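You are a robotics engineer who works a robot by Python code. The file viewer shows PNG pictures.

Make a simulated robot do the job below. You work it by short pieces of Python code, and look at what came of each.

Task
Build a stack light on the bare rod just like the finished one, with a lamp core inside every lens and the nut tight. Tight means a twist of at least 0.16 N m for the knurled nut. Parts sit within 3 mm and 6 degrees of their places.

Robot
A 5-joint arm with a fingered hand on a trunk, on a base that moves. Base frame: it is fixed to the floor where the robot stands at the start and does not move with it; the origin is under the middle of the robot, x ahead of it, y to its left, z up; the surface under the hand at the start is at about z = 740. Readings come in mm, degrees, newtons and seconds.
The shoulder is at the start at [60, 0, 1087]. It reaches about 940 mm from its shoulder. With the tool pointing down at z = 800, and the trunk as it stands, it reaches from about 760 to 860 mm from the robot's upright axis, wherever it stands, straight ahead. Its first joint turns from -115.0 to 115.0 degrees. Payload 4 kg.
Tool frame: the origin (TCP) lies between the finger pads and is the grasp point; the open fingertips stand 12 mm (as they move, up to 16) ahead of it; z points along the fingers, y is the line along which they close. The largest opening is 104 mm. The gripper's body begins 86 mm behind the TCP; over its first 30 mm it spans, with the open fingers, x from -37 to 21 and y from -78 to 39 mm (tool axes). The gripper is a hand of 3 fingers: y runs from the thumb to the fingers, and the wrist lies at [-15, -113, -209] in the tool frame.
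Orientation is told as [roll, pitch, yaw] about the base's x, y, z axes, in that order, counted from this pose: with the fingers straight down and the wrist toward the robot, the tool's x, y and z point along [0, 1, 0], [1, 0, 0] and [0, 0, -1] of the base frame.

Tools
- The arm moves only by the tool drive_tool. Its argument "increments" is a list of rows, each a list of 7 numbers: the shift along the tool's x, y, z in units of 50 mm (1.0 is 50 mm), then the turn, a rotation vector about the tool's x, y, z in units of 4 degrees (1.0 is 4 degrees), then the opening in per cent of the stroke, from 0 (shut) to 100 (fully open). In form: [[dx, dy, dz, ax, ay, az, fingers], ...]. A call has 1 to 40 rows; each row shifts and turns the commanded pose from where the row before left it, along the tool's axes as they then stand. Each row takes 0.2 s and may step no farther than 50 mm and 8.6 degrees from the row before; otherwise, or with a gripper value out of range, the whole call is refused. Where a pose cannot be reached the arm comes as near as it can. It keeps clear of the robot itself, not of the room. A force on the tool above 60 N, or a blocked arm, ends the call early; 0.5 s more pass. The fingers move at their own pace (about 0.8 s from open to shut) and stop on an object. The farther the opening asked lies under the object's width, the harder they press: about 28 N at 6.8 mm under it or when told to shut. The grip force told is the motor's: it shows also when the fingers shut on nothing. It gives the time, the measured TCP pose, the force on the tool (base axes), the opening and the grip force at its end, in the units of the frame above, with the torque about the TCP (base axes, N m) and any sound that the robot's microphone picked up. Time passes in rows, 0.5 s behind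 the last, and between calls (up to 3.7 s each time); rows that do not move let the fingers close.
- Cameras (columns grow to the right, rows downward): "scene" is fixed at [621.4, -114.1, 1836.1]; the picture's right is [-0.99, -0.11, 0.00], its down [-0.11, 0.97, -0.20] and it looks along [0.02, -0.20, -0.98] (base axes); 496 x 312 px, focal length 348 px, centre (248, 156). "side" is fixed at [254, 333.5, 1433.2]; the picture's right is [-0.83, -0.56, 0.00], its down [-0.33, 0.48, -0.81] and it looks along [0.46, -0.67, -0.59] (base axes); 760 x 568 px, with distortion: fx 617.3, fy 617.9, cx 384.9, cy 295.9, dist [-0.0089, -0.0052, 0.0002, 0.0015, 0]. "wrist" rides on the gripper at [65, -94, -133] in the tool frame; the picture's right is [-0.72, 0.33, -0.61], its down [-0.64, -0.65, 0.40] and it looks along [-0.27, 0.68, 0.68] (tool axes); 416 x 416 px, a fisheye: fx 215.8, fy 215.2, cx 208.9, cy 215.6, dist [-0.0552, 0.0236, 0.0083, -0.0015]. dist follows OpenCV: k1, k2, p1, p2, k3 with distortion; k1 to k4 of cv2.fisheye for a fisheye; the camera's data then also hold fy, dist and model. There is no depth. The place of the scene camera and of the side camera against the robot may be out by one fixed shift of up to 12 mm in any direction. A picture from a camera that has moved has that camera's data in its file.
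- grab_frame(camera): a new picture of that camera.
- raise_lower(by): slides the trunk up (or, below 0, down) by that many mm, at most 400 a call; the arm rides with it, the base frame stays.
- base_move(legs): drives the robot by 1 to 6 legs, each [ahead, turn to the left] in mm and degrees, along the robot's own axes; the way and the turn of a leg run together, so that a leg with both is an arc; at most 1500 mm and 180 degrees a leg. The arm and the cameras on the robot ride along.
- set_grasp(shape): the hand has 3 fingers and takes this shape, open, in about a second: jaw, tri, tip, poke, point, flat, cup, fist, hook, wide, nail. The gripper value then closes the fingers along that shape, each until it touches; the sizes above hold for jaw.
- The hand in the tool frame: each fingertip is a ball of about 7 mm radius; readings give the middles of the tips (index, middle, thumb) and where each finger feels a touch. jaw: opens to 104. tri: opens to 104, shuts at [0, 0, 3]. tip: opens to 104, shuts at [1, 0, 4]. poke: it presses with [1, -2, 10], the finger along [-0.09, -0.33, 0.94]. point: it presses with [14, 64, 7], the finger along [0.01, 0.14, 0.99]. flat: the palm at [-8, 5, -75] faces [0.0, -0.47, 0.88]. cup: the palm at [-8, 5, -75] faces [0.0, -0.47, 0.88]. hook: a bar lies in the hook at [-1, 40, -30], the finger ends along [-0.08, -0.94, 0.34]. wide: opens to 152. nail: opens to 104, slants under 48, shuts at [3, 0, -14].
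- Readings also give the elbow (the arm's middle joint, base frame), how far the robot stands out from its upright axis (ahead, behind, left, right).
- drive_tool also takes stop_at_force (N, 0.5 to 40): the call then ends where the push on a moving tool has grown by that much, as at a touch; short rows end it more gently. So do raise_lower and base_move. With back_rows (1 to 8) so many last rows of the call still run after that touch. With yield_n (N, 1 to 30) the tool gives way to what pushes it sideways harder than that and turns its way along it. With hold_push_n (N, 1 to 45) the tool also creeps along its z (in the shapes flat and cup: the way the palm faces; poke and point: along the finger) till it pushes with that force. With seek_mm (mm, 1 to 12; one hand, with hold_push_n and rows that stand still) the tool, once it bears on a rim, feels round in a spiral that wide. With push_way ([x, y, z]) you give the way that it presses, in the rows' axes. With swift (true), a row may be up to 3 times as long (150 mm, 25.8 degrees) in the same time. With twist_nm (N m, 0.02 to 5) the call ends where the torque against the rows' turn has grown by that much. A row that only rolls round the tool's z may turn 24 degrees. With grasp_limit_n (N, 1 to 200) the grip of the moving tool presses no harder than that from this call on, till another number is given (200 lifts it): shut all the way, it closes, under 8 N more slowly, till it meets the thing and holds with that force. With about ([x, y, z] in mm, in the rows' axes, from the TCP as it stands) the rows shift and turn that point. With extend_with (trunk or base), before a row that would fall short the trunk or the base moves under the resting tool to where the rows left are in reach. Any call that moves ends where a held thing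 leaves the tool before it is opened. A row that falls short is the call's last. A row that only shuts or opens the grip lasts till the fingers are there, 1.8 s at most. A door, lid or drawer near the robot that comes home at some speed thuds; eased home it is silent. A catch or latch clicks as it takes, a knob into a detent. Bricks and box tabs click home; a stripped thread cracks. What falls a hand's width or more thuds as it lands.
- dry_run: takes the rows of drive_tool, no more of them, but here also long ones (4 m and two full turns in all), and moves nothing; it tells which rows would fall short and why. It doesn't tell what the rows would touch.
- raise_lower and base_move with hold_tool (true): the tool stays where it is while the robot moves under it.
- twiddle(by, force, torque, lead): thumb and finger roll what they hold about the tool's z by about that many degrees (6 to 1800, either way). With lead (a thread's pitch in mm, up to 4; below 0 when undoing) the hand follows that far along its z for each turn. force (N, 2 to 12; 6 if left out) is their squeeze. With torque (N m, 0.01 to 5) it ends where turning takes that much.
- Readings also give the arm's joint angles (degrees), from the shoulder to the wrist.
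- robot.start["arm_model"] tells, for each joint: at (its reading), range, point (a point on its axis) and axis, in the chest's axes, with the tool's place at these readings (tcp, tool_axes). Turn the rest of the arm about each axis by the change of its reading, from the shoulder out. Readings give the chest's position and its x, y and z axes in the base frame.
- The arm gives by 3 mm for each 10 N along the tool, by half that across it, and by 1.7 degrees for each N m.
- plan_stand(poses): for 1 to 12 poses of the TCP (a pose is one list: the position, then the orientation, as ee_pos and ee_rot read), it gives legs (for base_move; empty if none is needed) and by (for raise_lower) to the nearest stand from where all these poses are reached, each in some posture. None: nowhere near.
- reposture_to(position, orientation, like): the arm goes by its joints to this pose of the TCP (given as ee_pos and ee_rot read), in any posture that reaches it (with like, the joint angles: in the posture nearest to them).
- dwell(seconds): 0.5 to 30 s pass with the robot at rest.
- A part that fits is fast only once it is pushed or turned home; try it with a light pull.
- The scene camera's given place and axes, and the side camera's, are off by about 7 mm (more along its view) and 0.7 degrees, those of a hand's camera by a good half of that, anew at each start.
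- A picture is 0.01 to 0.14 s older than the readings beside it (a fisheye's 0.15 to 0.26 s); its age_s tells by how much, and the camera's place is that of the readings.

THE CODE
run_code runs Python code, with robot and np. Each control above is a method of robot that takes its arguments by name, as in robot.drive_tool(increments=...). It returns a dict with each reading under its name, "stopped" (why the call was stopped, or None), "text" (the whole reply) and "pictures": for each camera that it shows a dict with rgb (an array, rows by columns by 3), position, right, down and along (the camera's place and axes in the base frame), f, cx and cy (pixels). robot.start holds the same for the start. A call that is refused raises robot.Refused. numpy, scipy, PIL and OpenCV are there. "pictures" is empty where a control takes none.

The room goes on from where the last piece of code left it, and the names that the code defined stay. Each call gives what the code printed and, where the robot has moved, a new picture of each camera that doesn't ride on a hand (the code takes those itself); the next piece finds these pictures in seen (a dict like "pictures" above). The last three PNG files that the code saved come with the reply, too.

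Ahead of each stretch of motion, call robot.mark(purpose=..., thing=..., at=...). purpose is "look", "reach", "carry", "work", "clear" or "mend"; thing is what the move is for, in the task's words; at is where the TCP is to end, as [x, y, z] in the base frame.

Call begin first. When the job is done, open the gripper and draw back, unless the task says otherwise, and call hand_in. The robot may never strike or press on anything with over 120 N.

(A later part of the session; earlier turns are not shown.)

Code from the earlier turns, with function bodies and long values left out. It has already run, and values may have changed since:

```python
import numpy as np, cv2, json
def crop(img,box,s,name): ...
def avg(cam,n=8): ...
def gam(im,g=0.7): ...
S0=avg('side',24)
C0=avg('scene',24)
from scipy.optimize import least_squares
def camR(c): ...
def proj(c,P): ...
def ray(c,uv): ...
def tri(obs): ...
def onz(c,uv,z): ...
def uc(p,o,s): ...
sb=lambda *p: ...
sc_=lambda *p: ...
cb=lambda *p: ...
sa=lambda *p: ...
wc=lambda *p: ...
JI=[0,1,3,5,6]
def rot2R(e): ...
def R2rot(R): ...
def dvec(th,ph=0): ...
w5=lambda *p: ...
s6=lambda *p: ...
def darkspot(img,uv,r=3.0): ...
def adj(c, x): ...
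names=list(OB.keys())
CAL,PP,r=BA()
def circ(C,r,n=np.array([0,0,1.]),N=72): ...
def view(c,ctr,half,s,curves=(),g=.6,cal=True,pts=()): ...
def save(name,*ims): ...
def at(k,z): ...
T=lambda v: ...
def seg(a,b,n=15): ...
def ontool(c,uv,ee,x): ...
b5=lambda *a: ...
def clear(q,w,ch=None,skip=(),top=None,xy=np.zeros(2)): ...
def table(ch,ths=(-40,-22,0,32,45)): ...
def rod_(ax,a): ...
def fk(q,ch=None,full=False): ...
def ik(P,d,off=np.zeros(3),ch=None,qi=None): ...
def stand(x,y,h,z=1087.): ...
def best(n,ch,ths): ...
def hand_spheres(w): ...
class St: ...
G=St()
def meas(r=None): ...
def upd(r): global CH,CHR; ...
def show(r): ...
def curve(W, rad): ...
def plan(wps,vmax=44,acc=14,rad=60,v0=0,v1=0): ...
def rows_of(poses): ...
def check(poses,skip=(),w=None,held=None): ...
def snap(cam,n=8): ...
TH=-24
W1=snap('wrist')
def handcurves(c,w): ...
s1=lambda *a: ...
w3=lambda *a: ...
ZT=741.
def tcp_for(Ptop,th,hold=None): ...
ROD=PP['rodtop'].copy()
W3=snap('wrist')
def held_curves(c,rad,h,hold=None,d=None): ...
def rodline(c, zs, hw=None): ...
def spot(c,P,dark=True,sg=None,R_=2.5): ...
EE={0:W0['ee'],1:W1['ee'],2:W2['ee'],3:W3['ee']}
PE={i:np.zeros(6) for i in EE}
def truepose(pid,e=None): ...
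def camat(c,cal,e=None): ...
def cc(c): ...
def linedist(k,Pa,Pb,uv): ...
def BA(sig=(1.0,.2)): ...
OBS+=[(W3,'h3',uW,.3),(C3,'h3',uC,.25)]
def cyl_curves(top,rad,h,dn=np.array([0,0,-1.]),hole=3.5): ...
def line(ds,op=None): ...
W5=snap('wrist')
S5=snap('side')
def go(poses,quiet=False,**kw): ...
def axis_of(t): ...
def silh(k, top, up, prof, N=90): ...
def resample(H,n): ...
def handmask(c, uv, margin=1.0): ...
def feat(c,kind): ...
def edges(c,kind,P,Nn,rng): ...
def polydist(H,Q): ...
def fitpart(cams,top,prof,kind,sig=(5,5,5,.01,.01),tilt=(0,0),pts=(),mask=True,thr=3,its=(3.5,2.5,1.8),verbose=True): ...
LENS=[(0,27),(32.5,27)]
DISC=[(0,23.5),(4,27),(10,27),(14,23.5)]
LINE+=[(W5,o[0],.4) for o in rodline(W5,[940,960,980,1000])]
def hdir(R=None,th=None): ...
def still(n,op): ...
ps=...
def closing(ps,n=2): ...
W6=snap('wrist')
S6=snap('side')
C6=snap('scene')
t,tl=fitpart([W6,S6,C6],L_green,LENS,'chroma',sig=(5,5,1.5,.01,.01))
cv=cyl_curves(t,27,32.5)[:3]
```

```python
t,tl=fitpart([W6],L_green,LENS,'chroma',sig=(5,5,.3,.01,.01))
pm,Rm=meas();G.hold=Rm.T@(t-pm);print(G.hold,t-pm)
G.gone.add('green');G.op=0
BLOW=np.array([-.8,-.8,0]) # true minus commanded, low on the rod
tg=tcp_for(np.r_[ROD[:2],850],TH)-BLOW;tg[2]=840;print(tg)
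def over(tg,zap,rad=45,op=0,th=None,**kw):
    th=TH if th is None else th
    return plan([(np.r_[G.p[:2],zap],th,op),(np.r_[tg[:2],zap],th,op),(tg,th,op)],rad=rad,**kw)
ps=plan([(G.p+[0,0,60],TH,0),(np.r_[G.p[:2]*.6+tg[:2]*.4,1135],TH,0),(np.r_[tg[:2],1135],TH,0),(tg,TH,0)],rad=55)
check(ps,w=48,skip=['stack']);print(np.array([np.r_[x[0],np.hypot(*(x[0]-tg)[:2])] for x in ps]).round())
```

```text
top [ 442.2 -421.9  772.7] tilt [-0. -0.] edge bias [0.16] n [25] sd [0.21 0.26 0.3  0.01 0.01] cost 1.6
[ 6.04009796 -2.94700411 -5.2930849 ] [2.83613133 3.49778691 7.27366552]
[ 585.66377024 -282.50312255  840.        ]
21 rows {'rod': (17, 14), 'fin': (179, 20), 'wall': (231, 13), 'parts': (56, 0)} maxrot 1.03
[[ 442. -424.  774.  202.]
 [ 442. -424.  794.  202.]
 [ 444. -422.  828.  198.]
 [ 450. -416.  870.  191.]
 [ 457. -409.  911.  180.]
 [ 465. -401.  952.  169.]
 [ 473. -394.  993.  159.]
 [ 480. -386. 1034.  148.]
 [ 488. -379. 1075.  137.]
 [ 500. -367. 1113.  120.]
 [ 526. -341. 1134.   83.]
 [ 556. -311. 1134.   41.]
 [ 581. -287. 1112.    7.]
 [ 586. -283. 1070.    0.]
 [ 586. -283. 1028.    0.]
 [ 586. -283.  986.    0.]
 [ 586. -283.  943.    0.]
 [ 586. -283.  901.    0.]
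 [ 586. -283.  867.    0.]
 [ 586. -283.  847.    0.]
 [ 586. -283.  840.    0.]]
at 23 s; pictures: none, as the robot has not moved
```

```python
robot.mark(purpose='carry',thing='green lens',at=list(tg-[0,0,12.5]))
r=go(ps)
def locate(W,keys,line=(),extra=(),sg=1.5,R_=4.):
    # pose of the hand from the table marks and the rod as the hand camera sees them
    pid=max(EE)+1;EE[pid]=W['ee'];PE[pid]=np.zeros(6);W['pid']=pid
    for it in range(2):
        ob=[(k,spot(W,PP[k],sg=sg if np.linalg.norm(PP[k]-W['position'])<330 else 1.1,R_=R_ if it==0 else 2.)) for k in keys];ob=[(k,u) for k,u in ob if u is not None]
        ln=[o[0] for o in rodline(W,line) if abs(o[2])>1 and abs(o[1])<7]
        def f(e):
            k=camat(W,CAL,e);return np.r_[np.concatenate([(proj(k,PP[n])[0]-u)/.35 for n,u in ob]+[[]]),[linedist(k,PP['rodtop'],PP['rodbase'],u)/.4 for u in ln],e[:3]/1.0,e[3:]/.15]
        r=least_squares(f,PE[pid],loss='soft_l1');PE[pid]=r.x
    print('pose',pid,'err',r.x.round(2),'true-cmd',(truepose(pid)[0]-W['cmd'][0]).round(1),[n for n,u in ob],len(ln),'res',(r.fun[:-6]*.35).round(1))
    W['ob']=ob;W['ln']=ln
    return pid
def look(keys,line=()):
    W=snap('wrist');S=snap('side');C=snap('scene');pid=locate(W,[k for k in keys if k not in G.gone],line);S['pid']=C['pid']=pid
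    return W,S,C
KEYS=['d1','d2','d3','d4','d5','c2','buz']
W7,S7,C7=look(KEYS,[940,960,980,1000])
pt,Rt=truepose(W7['pid']);t0=pt+Rt@G.hold;print(t0)
for cams in([W7],[S7],[W7,S7,C7]):
    t,tl=fitpart(cams,t0,LENS,'chroma',sig=(3,3,.7,1.5,1.5));print('  bottom-rod',(t-axis_of(tl)*32.5-ROD)[:2].round(1))
cv=cyl_curves(t,27,32.5,-axis_of(tl))[:3]+[circ(PP['rodbase'],24)]
save('a.png',view(W7,t-[0,0,15],55,7,cv,g=.6),view(S7,t-[0,0,15],40,9,cv,g=.6))
```

```text
{'t': 27.4, 'stopped': None, 'ee_pos': [583.8, -283.6, 839.1], 'ee_rot': [23.9, 0.2, -59.9], 'force': [-0.4, 0.5, 0.0], 'torque': [0.01, -0.03, 0.01], 'opening': 46.0, 'finger_force': 9.5, 'fingertips': [[6.4, 28.5, 3.7], [-11.1, 27.6, 4.6], [0.1, -33.8, 2.3]], 'joint angles': [31.6, 40.8, 0.0, 111.3, 0.0, -15.1, 36.5], 'chest position': [-0.2, -0.3, 1087.0]}
   ['touch: [[4.7, 25.1, 4.2], [-8.2, 23.3, 5.2], [0.5, -28.8, 2.4]]', "joints allow a turn about the tool's z of: [0.0, 0.0]"]
   meas-cmd [-1.9 -1.1 -0.9] [ 0.12  0.19 -0.15]
pose 6 err [-0.77 -0.24 -0.81 -0.09  0.46  0.01] true-cmd [-2.6 -1.3 -1.7] ['d1', 'd2', 'd3', 'd4', 'd5', 'c2', 'buz'] 4 res [ 0.2 -0.  -0.1  0.2  0.   0.8 -0.2 -0.4 -0.1 -0.   0.1  0.1  0.2 -0.4
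  3.1  3.2 -1.8 -1.3]
[ 584.54845543 -279.61046453  845.56370018]
top [ 584.9 -277.8  845.6] tilt [ 0.2 -0.7] edge bias [0.04] n [25] sd [0.44 0.58 0.68 1.23 1.29] cost 3.6
  bottom-rod [-1.5  1.6]
top [ 584.2 -276.9  845.5] tilt [-0.1  0.4] edge bias [0.08] n [56] sd [0.51 0.84 0.71 0.92 1.27] cost 7.7
  bottom-rod [-2.1  2. ]
top [ 586.9 -280.3  841.3] tilt [1.1 3.3] edge bias [ 0.34  0.12 -0.01] n [22, 56, 44] sd [0.46 0.58 0.56 1.19 1.71] cost 33.1
  bottom-rod [-0.  -3.1]
at 27 s; pictures: scene, side, a.png
```

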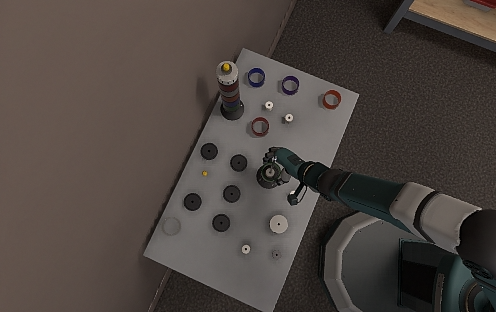

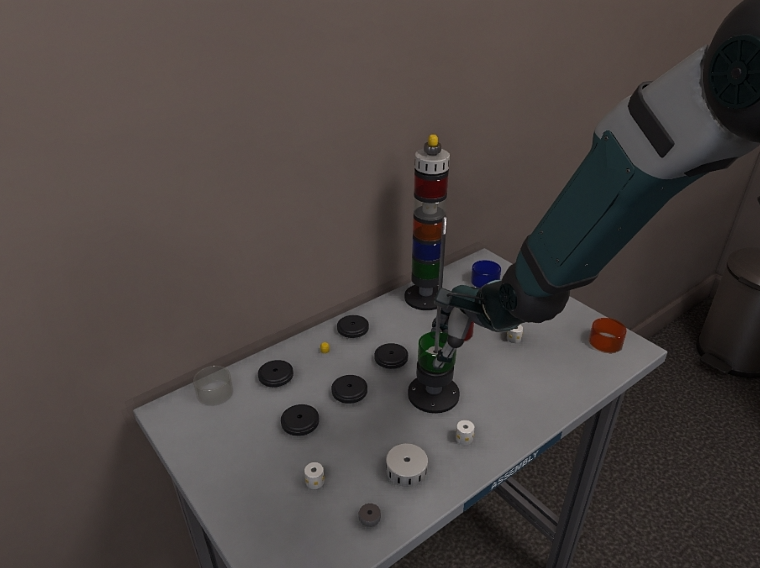

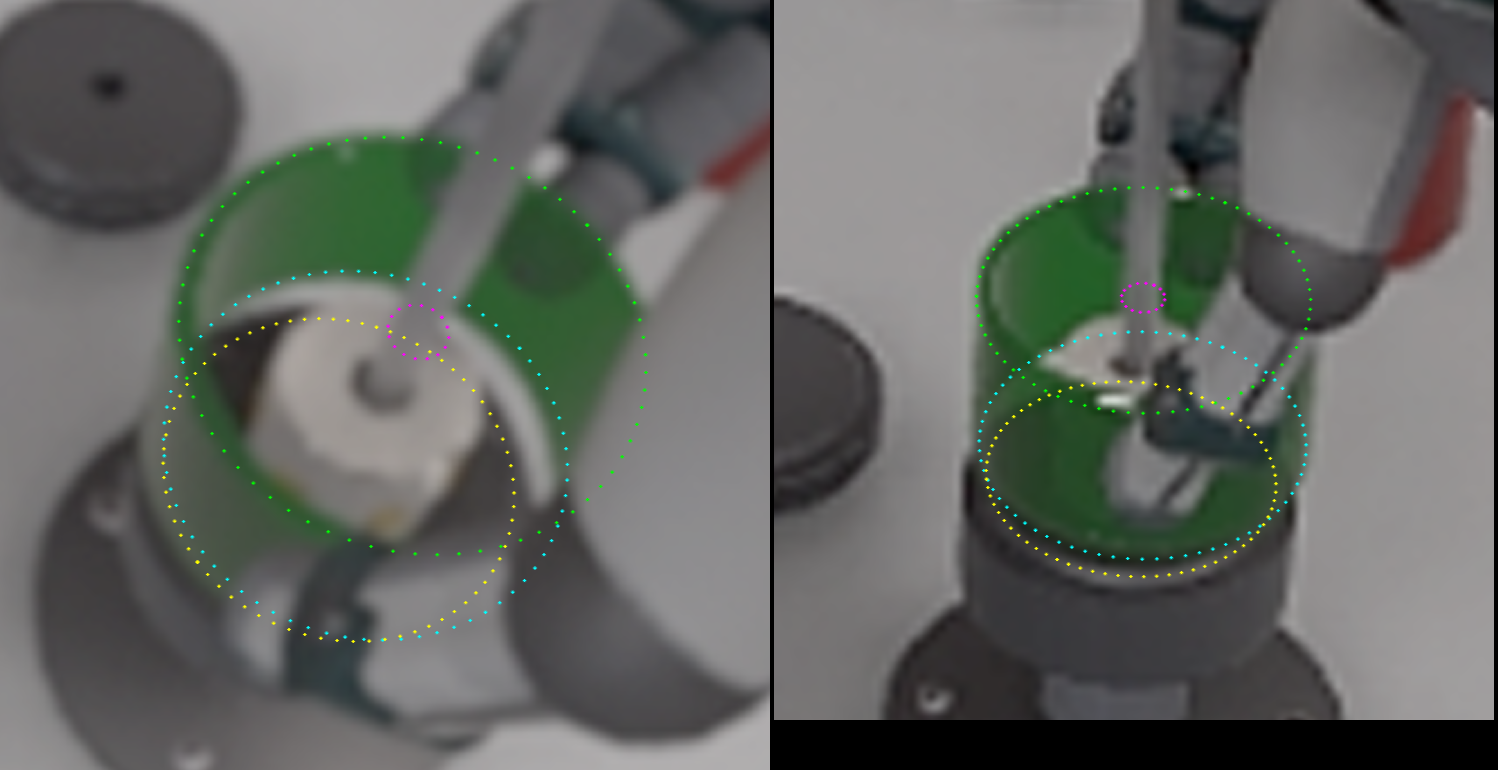

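```python
t=np.array([584.6,-277.5,845.3]);cv=cyl_curves(t,27,32.5)[:3]
t2=np.r_[ROD[:2],845.3];cv2_=cyl_curves(t2,27,32.5)[:3]
save('a.png',view(C7,t,18,20,g=.5),view(C7,t,18,20,[cv[0],cv2_[0]],g=.5))
save('b.png',view(W7,t-[0,0,15],55,7,cv+[circ(PP['rodbase']+[0,0,25],12),np.linspace(ROD,PP['rodbase'],100)],g=.6),view(S7,t-[0,0,15],40,9,cv+[circ(PP['rodbase']-[0,0,20],27)],g=.6))
```

```text
at 27 s; pictures: a.png, b.png
```

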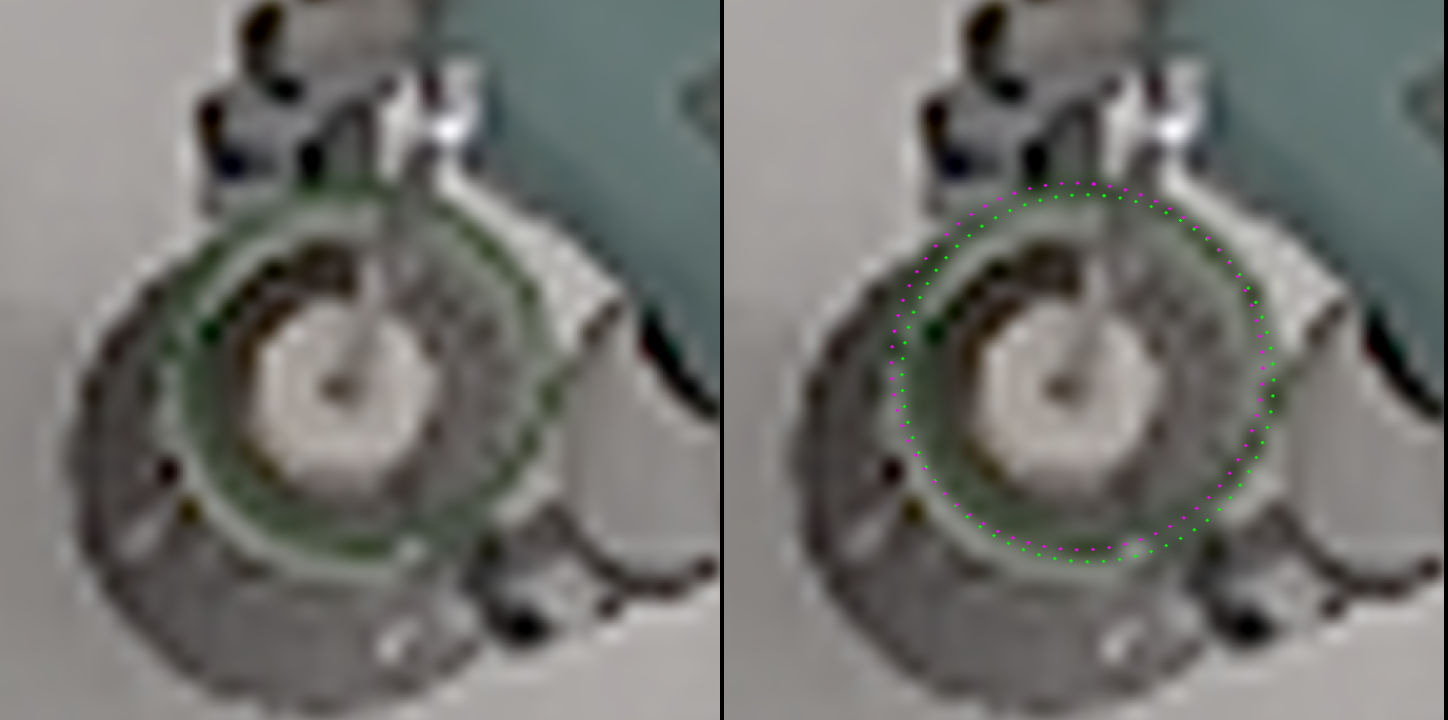

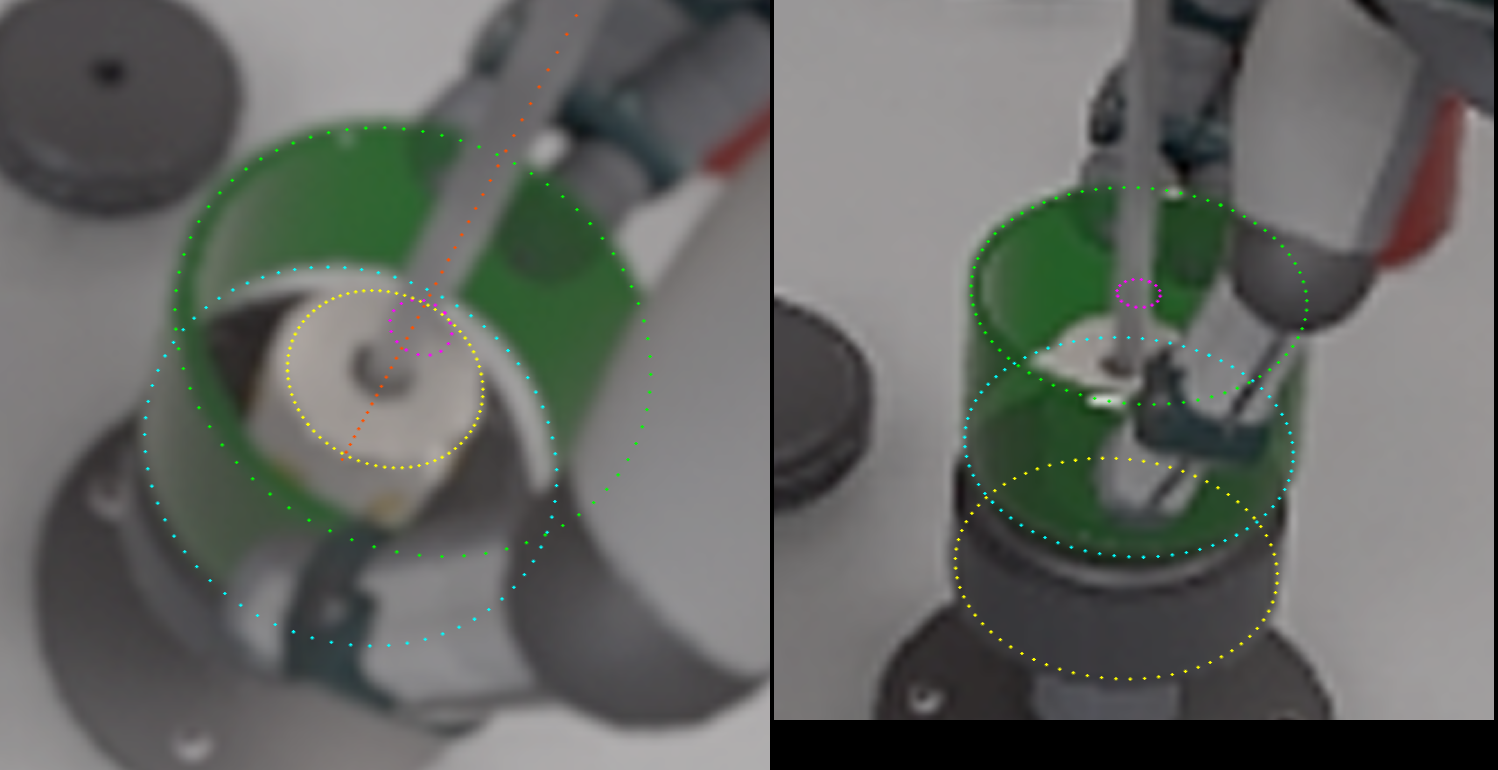

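```python
r=go(line([(1.4,-1.1,-z) for z in(3,6,8.5,10.5,12,13.5,15,16.5)]),stop_at_force=4)
W8,S8,C8=look(KEYS)
t=np.r_[ROD[:2],PP['rodbase'][2]-4+32.5];cv=cyl_curves(t,27,32.5)[:3]
save('a.png',view(W8,t-[0,0,15],55,7,cv,g=.6),view(S8,t-[0,0,15],40,9,g=.6))
```

```text
{'t': 29.7, 'stopped': "stopped in row 8: the force on the tool changed by as much as was asked; the commanded pose now lies on the row's line, as far along as the tool got", 'ee_pos': [585.6, -285.5, 825.2], 'ee_rot': [24.0, 0.2, -60.0], 'force': [-0.5, -0.7, 2.1], 'torque': [-0.02, -0.01, -0.01], 'opening': 46.4, 'finger_force': 10.5, 'fingertips': [[6.4, 28.5, 3.7], [-11.1, 27.6, 4.6], [0.1, -33.8, 2.3]], 'joint angles': [31.6, 42.9, 0.0, 110.4, 0.0, -16.3, 36.5], 'chest position': [-0.2, -0.1, 1087.0]}
   ['touch: [[5.0, 24.3, 4.4], [-9.3, 24.4, 5.5], [0.9, -29.2, 2.8]]', "joints allow a turn about the tool's z of: [0.0, 0.0]", "stopped in row 8: the force on the tool changed by as much as was asked; the commanded pose now lies on the row's line, as far along as the tool got"]
   meas-cmd [-1.9 -1.1 -0.9] [ 0.17  0.1  -0.17]
pose 7 err [-0.95 -0.44  0.34 -0.01 -0.01 -0.08] true-cmd [-2.8 -1.5 -0.6] ['d1', 'd2', 'd3', 'd4', 'd5', 'c2', 'buz'] 0 res [ 0.1 -0.2 -0.   0.2 -0.4  0.3  0.4 -0.3 -0.1  0.2  0.6  0.2 -0.1 -0.8]
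at 30 s; pictures: scene, side, a.png
```

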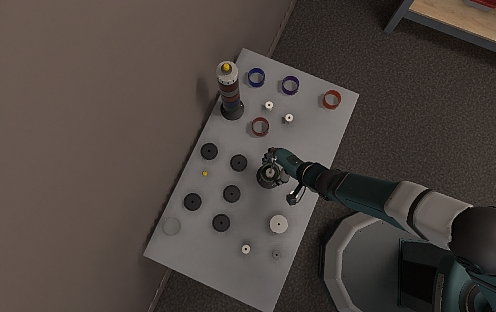

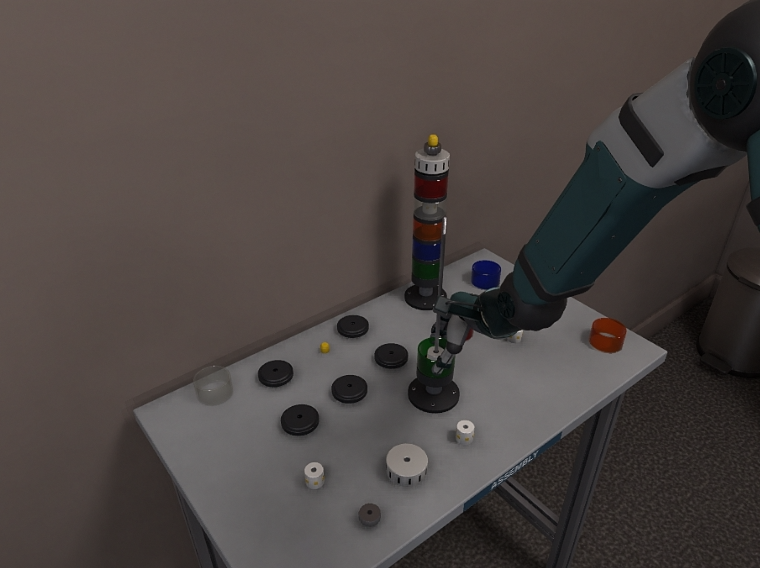

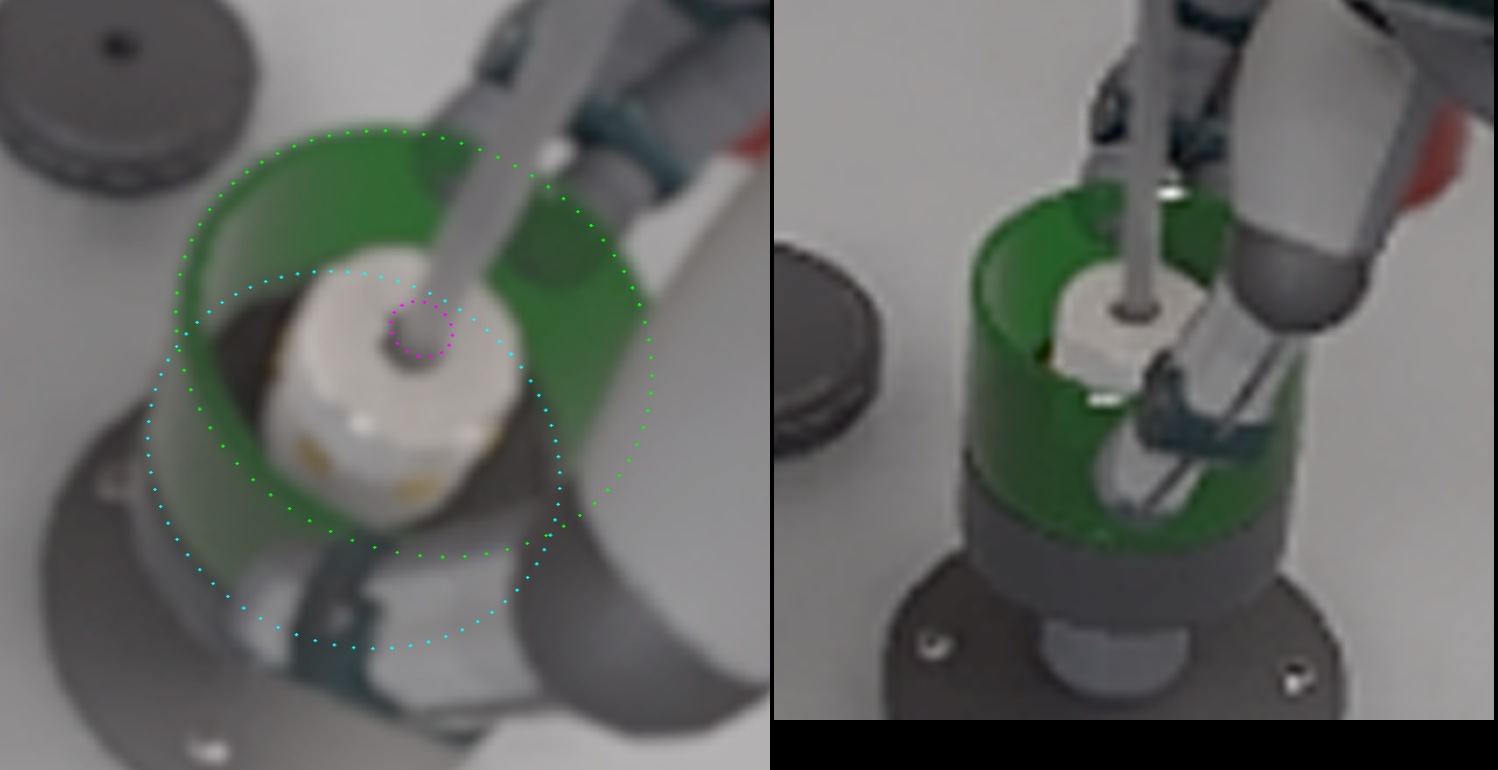

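```python
G.top=834;G.op=72
BT=np.array([-1.2,-.9,-2.]) # true minus commanded, near the table
pre=at('d5',ZT+60)-BT
ps=still(2,72)+plan([(G.p-hdir()*62+[0,0,42],TH,72),([465,-285,880],TH,72),([500,-170,880],TH,72),(pre+[-20,0,35],TH,72),(pre,TH,72)],rad=55)
check(ps[4:]);check(ps[:5]);print(np.array([np.r_[x[0],x[2]] for x in ps]).round())
print([{k:round(v) for k,v in clear(x[3],75,skip=G.gone,top=834).items() if k in('rod','stack')} for x in ps])
```

```text
13 rows {'rod': (53, 0), 'fin': (183, 0), 'wall': (142, 12), 'stack': (33, 0), 'parts': (37, 12)} maxrot 1.2
5 rows {'rod': (20, 1), 'fin': (169, 0), 'wall': (220, 0), 'stack': (1, 0), 'parts': (68, 0)} maxrot 0.56
[[ 587. -284.  826.   72.]
 [ 587. -284.  826.   72.]
 [ 583. -287.  830.   72.]
 [ 569. -295.  841.   72.]
 [ 543. -305.  858.   72.]
 [ 506. -303.  873.   72.]
 [ 478. -276.  878.   72.]
 [ 480. -235.  880.   72.]
 [ 495. -197.  879.   72.]
 [ 523. -168.  875.   72.]
 [ 560. -154.  867.   72.]
 [ 599. -143.  859.   72.]
 [ 638. -133.  851.   72.]
 [ 676. -123.  840.   72.]
 [ 703. -117.  823.   72.]
 [ 716. -116.  809.   72.]
 [ 719. -116.  803.   72.]]
[{'rod': 20, 'stack': 2}, {'rod': 20, 'stack': 2}, {'rod': 24, 'stack': 3}, {'rod': 33, 'stack': 9}, {'rod': 53, 'stack': 33}, {'rod': 73, 'stack': 59}, {'rod': 80, 'stack': 68}, {'rod': 69, 'stack': 60}, {'rod': 67, 'stack': 59}, {'rod': 72, 'stack': 56}, {'rod': 67, 'stack': 56}, {'rod': 63, 'stack': 68}, {'rod': 77, 'stack': 88}, {'rod': 102, 'stack': 107}, {'rod': 113, 'stack': 115}, {'rod': 115, 'stack': 116}, {'rod': 116, 'stack': 116}]
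at 30 s; pictures: none, as the robot has not moved
```

```python
ps=[(a,b,78.,*c) for a,b,_,*c in ps]
robot.mark(purpose='reach',thing='disc',at=list(at('d5',ZT+11)))
r=go(ps)
r=robot.set_grasp(shape='tip');upd(r);show(r);G.op=100
W9,S9,C9=look(['d1','d2','d3','d4','d5'])
save('a.png',view(W9,(208,208),208,2,g=.6,pts=[PP[k] for k in names]),view(S9,at('d5',830),(75,75),5.5,g=.55))
save('b.png',view(S9,at('rodbase',810),40,9,g=.6))
```

```text
{'t': 34.4, 'stopped': None, 'ee_pos': [716.4, -116.2, 801.8], 'ee_rot': [23.9, 0.1, -41.3], 'force': [-0.3, -0.3, 0.4], 'torque': [0.03, -0.02, 0.03], 'opening': 83.9, 'finger_force': 0.0, 'fingertips': [[6.5, 47.8, 4.5], [-10.6, 47.1, 3.7], [0.5, -50.0, 2.5]], 'joint angles': [12.9, 52.9, 0.0, 93.6, 0.0, -9.6, 36.5], 'chest position': [-0.2, -0.2, 1087.0]}
   ["joints allow a turn about the tool's z of: [0.0, 0.0]"]
   meas-cmd [-2.5 -0.2 -1.2] [-0.01  0.14 -0.14]
{'t': 35.3, 'stopped': None, 'ee_pos': [716.2, -116.5, 801.7], 'ee_rot': [23.9, 0.0, -41.3], 'force': [-0.2, 0.2, 0.1], 'torque': [0.04, -0.01, 0.01], 'opening': 95.3, 'finger_force': 0.0, 'fingertips': [[0.8, 57.8, 2.7], [-9.4, -4.5, -42.7], [-0.2, -59.0, 1.5]], 'joint angles': [12.9, 52.9, 0.0, 93.7, 0.0, -9.7, 36.5], 'chest position': [-0.1, -0.2, 1087.0]}
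   []
pose 8 err [-0.16  1.62  0.04 -0.1   0.01  0.07] true-cmd [-2.9  1.1 -1.3] ['d1', 'd4', 'd5'] 0 res [ 0.3 -0.6 -0.2  0.3 -0.   0. ]
at 35 s; pictures: scene, side, a.png, b.png
```

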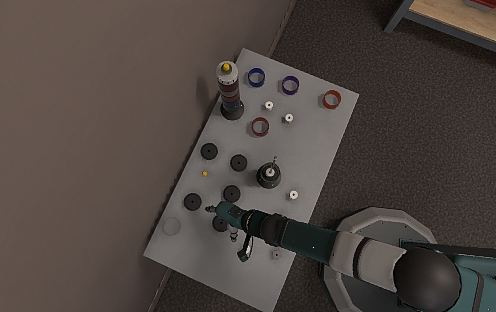

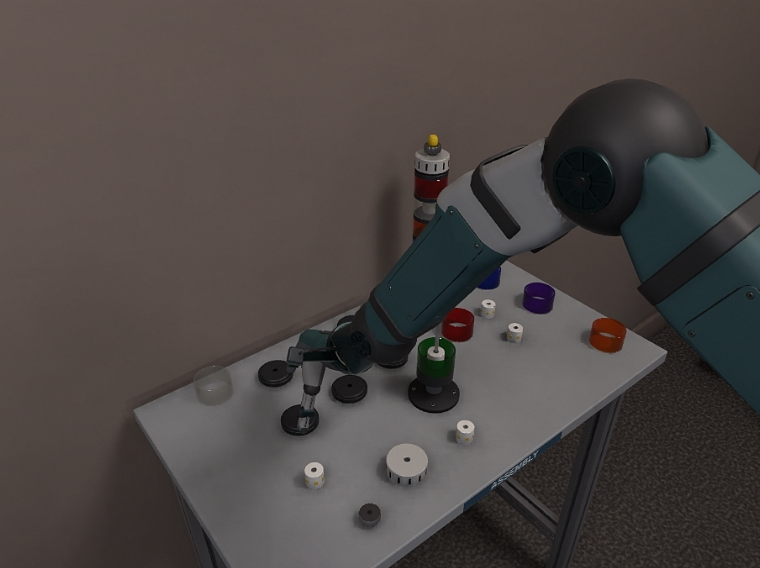

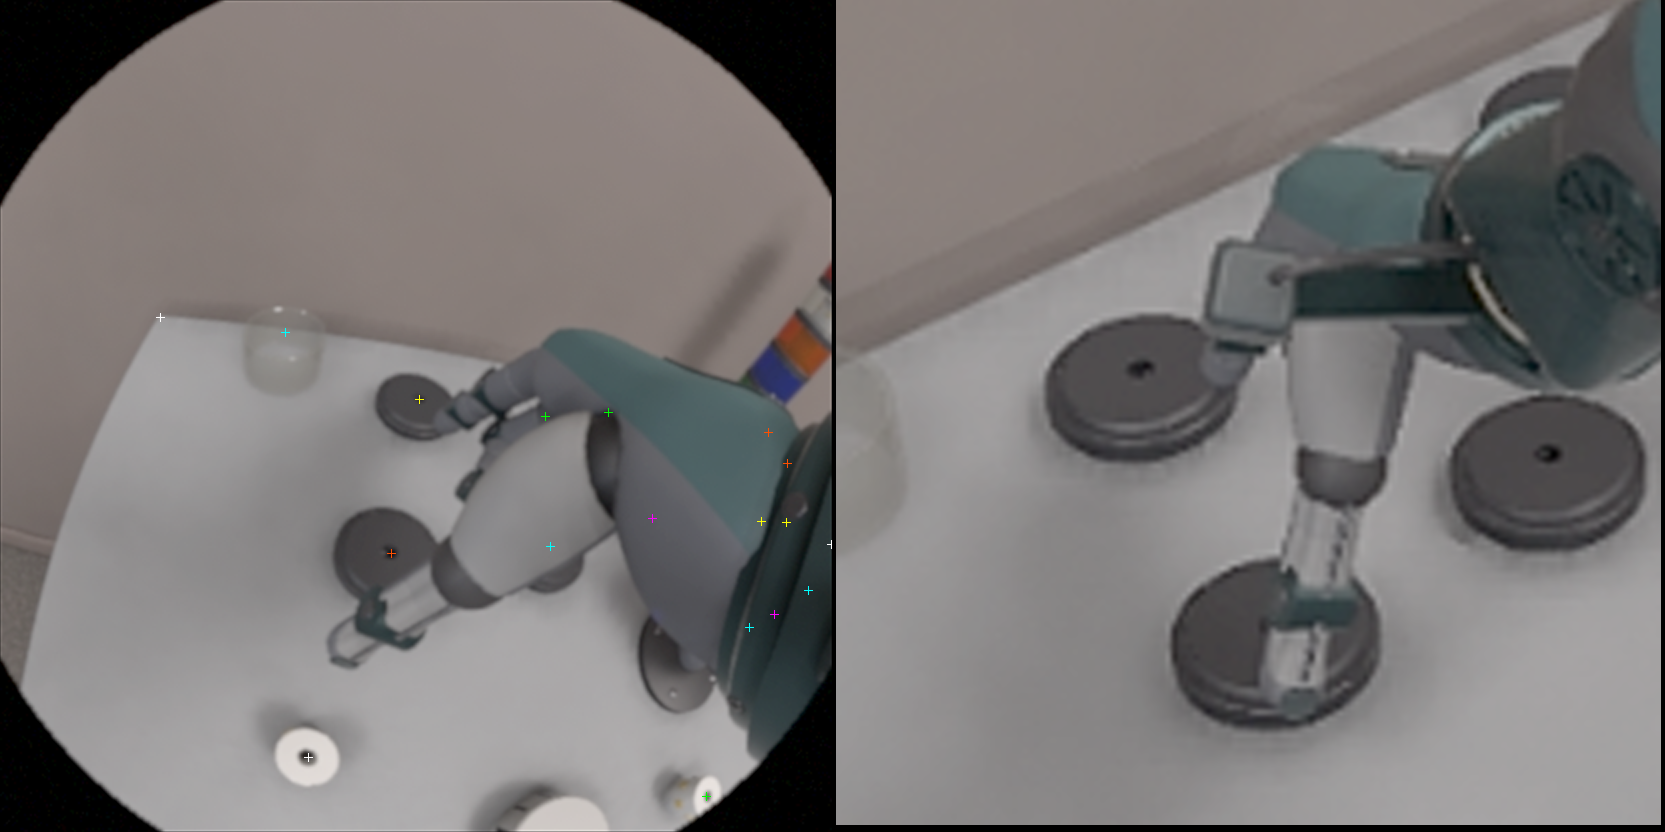

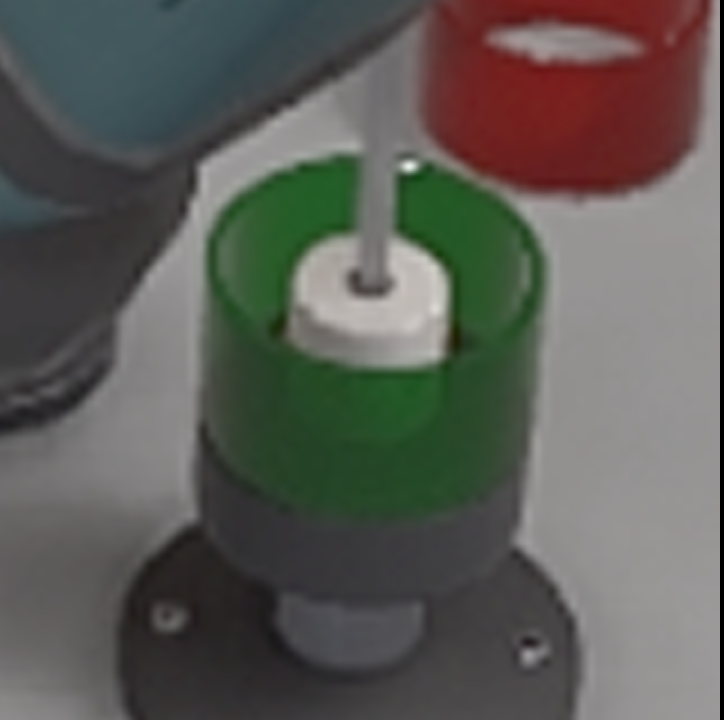

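```python
del EE[W9['pid']],PE[W9['pid']]
pid=locate(W9,['d4','d5','c1','c2'],sg=1.6);S9['pid']=C9['pid']=pid
k9=cc(W9);u=spot(W9,PP['d5'],sg=1.8)
t,_=fitpart([W9],PP['d5'],DISC,'dark',sig=(5,5,.3,.01,.01));print(PP['d5'],onz(k9,u,PP['d5'][2]))
pt,Rt=truepose(pid);b=pt-G.p
PINCH=np.array([.4,-.7,3.])
def grasp_cmd(P,th,b,off=None):
    return ik(np.array(P,float),dvec(th),off=PINCH if off is None else off)[0]-b
tg=grasp_cmd(PP['d5']-[0,0,14.8-8.7],TH,b);print(b,tg,PP['cornerA'])
save('a.png',view(W9,PP['d5'],36,10,[circ(PP['d5']-[0,0,d],r_) for d,r_ in DISC],g=.5))
```

```text
pose 8 err [-0.53  1.29 -0.35  0.08 -0.08  0.11] true-cmd [-3.3  0.8 -1.6] ['d4', 'd5', 'c1', 'c2'] 0 res [-0.3 -0.1 -0.2 -0.3  0.7  0.2 -0.2  0.2]
top [ 718.4 -116.6  754.2] tilt [-0.  0.] edge bias [0.73] n [48] sd [0.23 0.17 0.3  0.01 0.01] cost 2.9
[ 717.72826219 -116.88578522  754.22735206] [ 717.47081207 -117.01079524  754.22735206]
[-3.26061791  0.7742029  -1.64751767] [ 720.465455   -119.31233272  752.35281145] [ 719.44029004 -717.83938057  739.43894355]
at 35 s; pictures: a.png
```

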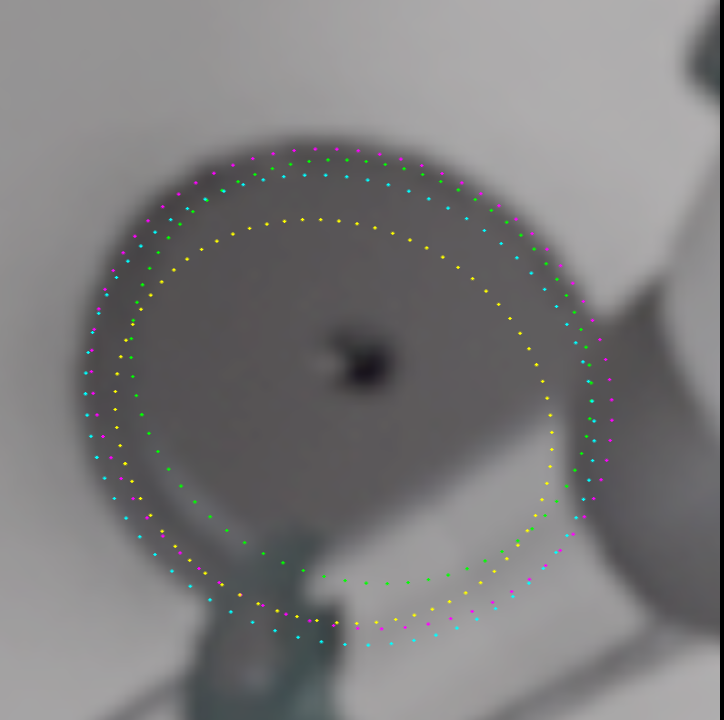

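```python
DISC=[(0,24),(4,27.7),(11,27.7),(15,24)]
tg=tg+[.7,.3,0]
ps=plan([(tg+[0,0,22],TH,70),(tg,TH,70)],acc=10)
r=go(closing(ps),grasp_limit_n=12)
W10,S10,C10=look(['d4','c1','c2'])
t,_=fitpart([W10],PP['d5'],DISC,'dark',sig=(5,5,.3,.01,.01))
cv=[circ(t-[0,0,d],r_) for d,r_ in DISC]
save('a.png',view(W10,t,50,8,cv,g=.5),view(S10,t,36,11,g=.5))
```

```text
{'t': 37.6, 'stopped': None, 'ee_pos': [718.3, -119.9, 752.7], 'ee_rot': [24.0, 0.1, -41.5], 'force': [-0.7, -0.4, 3.1], 'torque': [0.09, 0.1, 0.02], 'opening': 48.3, 'finger_force': 11.8, 'fingertips': [[1.3, 30.8, 3.5], [-9.2, -2.8, -55.4], [2.2, -32.8, 3.1]], 'joint angles': [13.0, 60.0, 0.0, 89.7, 0.0, -12.7, 36.5], 'chest position': [-0.5, -0.1, 1087.0]}
   ['mean force: [-0.66, 0.35, 3.65]', 'touch: [[0.9, 27.1, 3.1], -, [-0.3, -30.3, 5.8]]', "joints allow a turn about the tool's z of: [0.0, 0.0]"]
   meas-cmd [-2.9 -0.9  0.3] [ 0.07  0.07 -0.14]
pose 9 err [-0.79  1.45  0.92 -0.01 -0.02  0.07] true-cmd [-3.7  0.6  1.3] ['d4', 'c1'] 0 res [-0.1 -0.1  0.   0.1]
top [ 716.6 -116.8  754.2] tilt [-0. -0.] edge bias [0.08] n [35] sd [0.25 0.19 0.3  0.01 0.01] cost 3.0
at 38 s; pictures: scene, side, a.png
```

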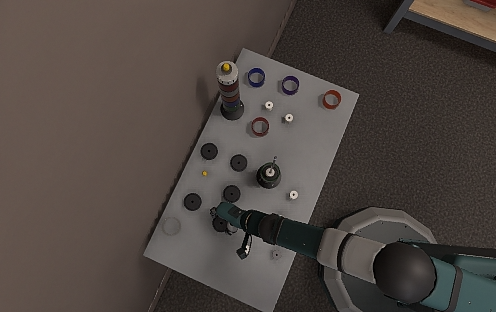

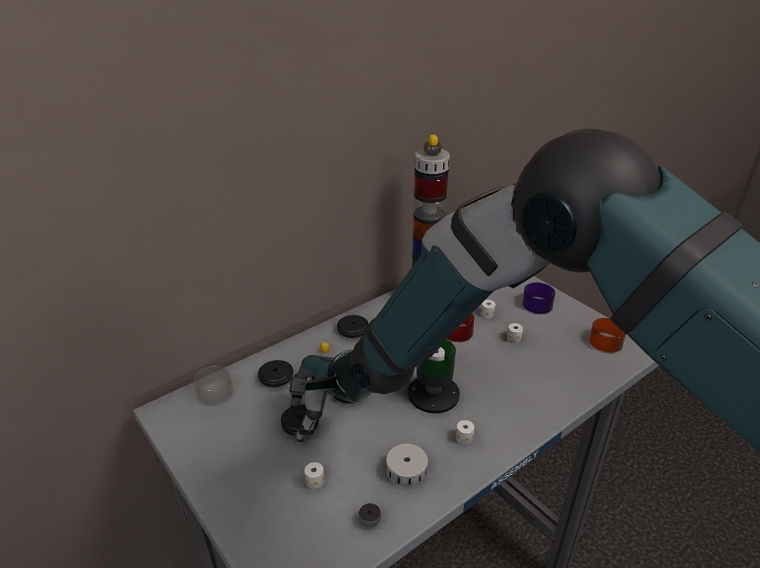

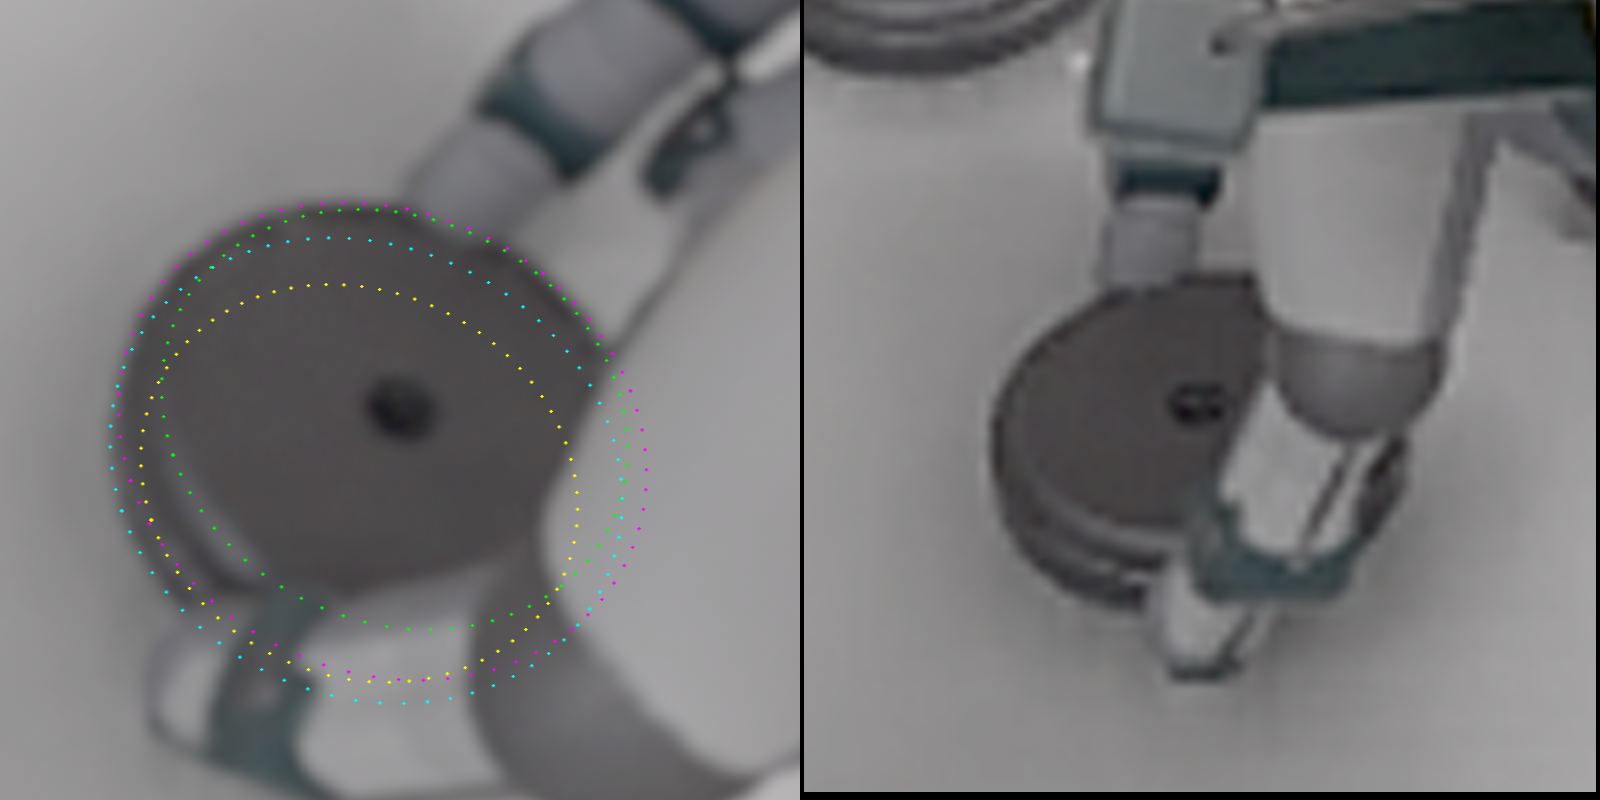

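```python
pt,Rt=truepose(W10['pid']);G.hold=Rt.T@(t-pt);print(G.hold,t-pt)
G.gone.add('d5');G.op=0
BH=np.array([-2.2,-2.2,.2])
tg=tcp_for(ROD+[0,0,2+15+10],TH)-BH;print(tg)
ps=plan([(G.p+[0,0,70],TH,0),(np.r_[G.p[:2]*.6+tg[:2]*.4,1112],TH,0),(tg,TH,0)],rad=70)
check(ps,w=48,held=(28,12));print(np.array([np.r_[x[0],np.hypot(*(x[0]-tg)[:2])] for x in ps]).round())
```

```text
[ 0.79728498 -1.80072042 -0.30623128] [-0.9499716   1.6436248   0.60670128]
[ 588.88510694 -278.72316359 1076.64455155]
14 rows {'rod': (25, 12), 'fin': (192, 13), 'wall': (149, 0), 'stack': (98, 0), 'parts': (31, 0), 'held-rod': (13, 13), 'held-fin': (197, 13)} maxrot 0.95
[[ 721. -119.  759.  207.]
 [ 721. -120.  780.  207.]
 [ 719. -122.  815.  204.]
 [ 714. -128.  858.  196.]
 [ 707. -136.  900.  185.]
 [ 699. -145.  942.  173.]
 [ 692. -155.  983.  161.]
 [ 684. -164. 1025.  149.]
 [ 675. -175. 1066.  135.]
 [ 655. -199. 1094.  103.]
 [ 627. -232. 1094.   60.]
 [ 606. -258. 1084.   27.]
 [ 593. -274. 1079.    7.]
 [ 589. -279. 1077.    0.]]
at 38 s; pictures: none, as the robot has not moved
```

```python
robot.mark(purpose='carry',thing='disc',at=[float(tg[0]),float(tg[1]),840.])
r=go(ps)
W11,S11,C11=look(['d1','d2','d3','d4','c1','c2','buz','nut'],[990,970,950,930])
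pt,Rt=truepose(W11['pid']);t0=pt+Rt@G.hold+[0,0,1.5];print(t0)
for cams in([W11],[S11],[C11],[W11,S11,C11]):
    t,tl=fitpart(cams,t0,DISC,'dark',sig=(3,3,2,2,2),thr=2);print('  bottom-rod',(t-axis_of(tl)*15-ROD).round(1))
up=axis_of(tl);cv=[circ(t-up*d,r_,up) for d,r_ in DISC[:3]]+[np.linspace(ROD,ROD-[0,0,120],60),circ(t,4,up,N=16)]
save('a.png',view(W11,t-[0,0,10],55,7,cv,g=.5),view(S11,t-[0,0,10],36,11,cv,g=.5))
save('b.png',view(C11,t,22,16,cv,g=.5),view(S11,t-[0,0,10],36,11,g=.5))
```

```text
{'t': 40.9, 'stopped': None, 'ee_pos': [589.1, -278.9, 1074.7], 'ee_rot': [24.0, 0.2, -59.4], 'force': [0.4, 0.3, -0.2], 'torque': [0.0, -0.01, 0.03], 'opening': 48.0, 'finger_force': 12.7, 'fingertips': [[1.3, 30.8, 3.5], [-8.7, -3.4, -58.3], [1.5, -32.7, 3.7]], 'joint angles': [31.0, 15.1, 0.0, 104.9, 0.0, 17.0, 36.6], 'chest position': [-0.1, -0.2, 1087.0]}
   ['touch: [[0.5, 27.2, 3.4], -, [1.1, -26.4, 2.5]]', "joints allow a turn about the tool's z of: [0.0, 0.0]"]
   meas-cmd [ 0.2 -0.2 -1.9] [ 0.17  0.1  -0.13]
pose 10 err [ 0.05 -0.24 -0.42 -0.   -0.05 -0.04] true-cmd [ 0.3 -0.4 -2.4] ['d2', 'd3', 'd4', 'c1', 'c2', 'buz', 'nut'] 4 res [-0.2  0.1  0.1  0.2 -0.1  0.   0.  -0.1  0.  -0.2 -0.1 -0.1 -0.1 -0.2
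 -4.2  5.7  0.2  0.1]
[ 588.75732368 -277.28747116 1076.39020139]
top [ 587.8 -276.8 1076.2] tilt [-0.9  0.4] edge bias [0.05] n [30] sd [0.72 0.91 1.72 1.6  1.78] cost 3.0
  bottom-rod [ 1.8  2.2 10.8]
top [ 588.3 -278.2 1077. ] tilt [ 1.5 -3.4] edge bias [0.1] n [39] sd [1.29 2.37 1.39 1.36 1.41] cost 4.6
  bottom-rod [ 1.6  1.8 11.6]
top [ 586.6 -276.4 1076.3] tilt [ 0.5 -0. ] edge bias [-0.02] n [41] sd [0.81 0.74 1.98 2.18 1.99] cost 10.4
  bottom-rod [ 0.2  2.7 10.9]
top [ 587.3 -276.4 1078.2] tilt [ 0.8 -2.4] edge bias [ 0.17 -0.04 -0.22] n [28, 39, 40] sd [0.29 0.44 0.49 1.06 1.07] cost 17.0
  bottom-rod [ 0.8  3.3 12.7]
at 41 s; pictures: scene, side, a.png, b.png
```

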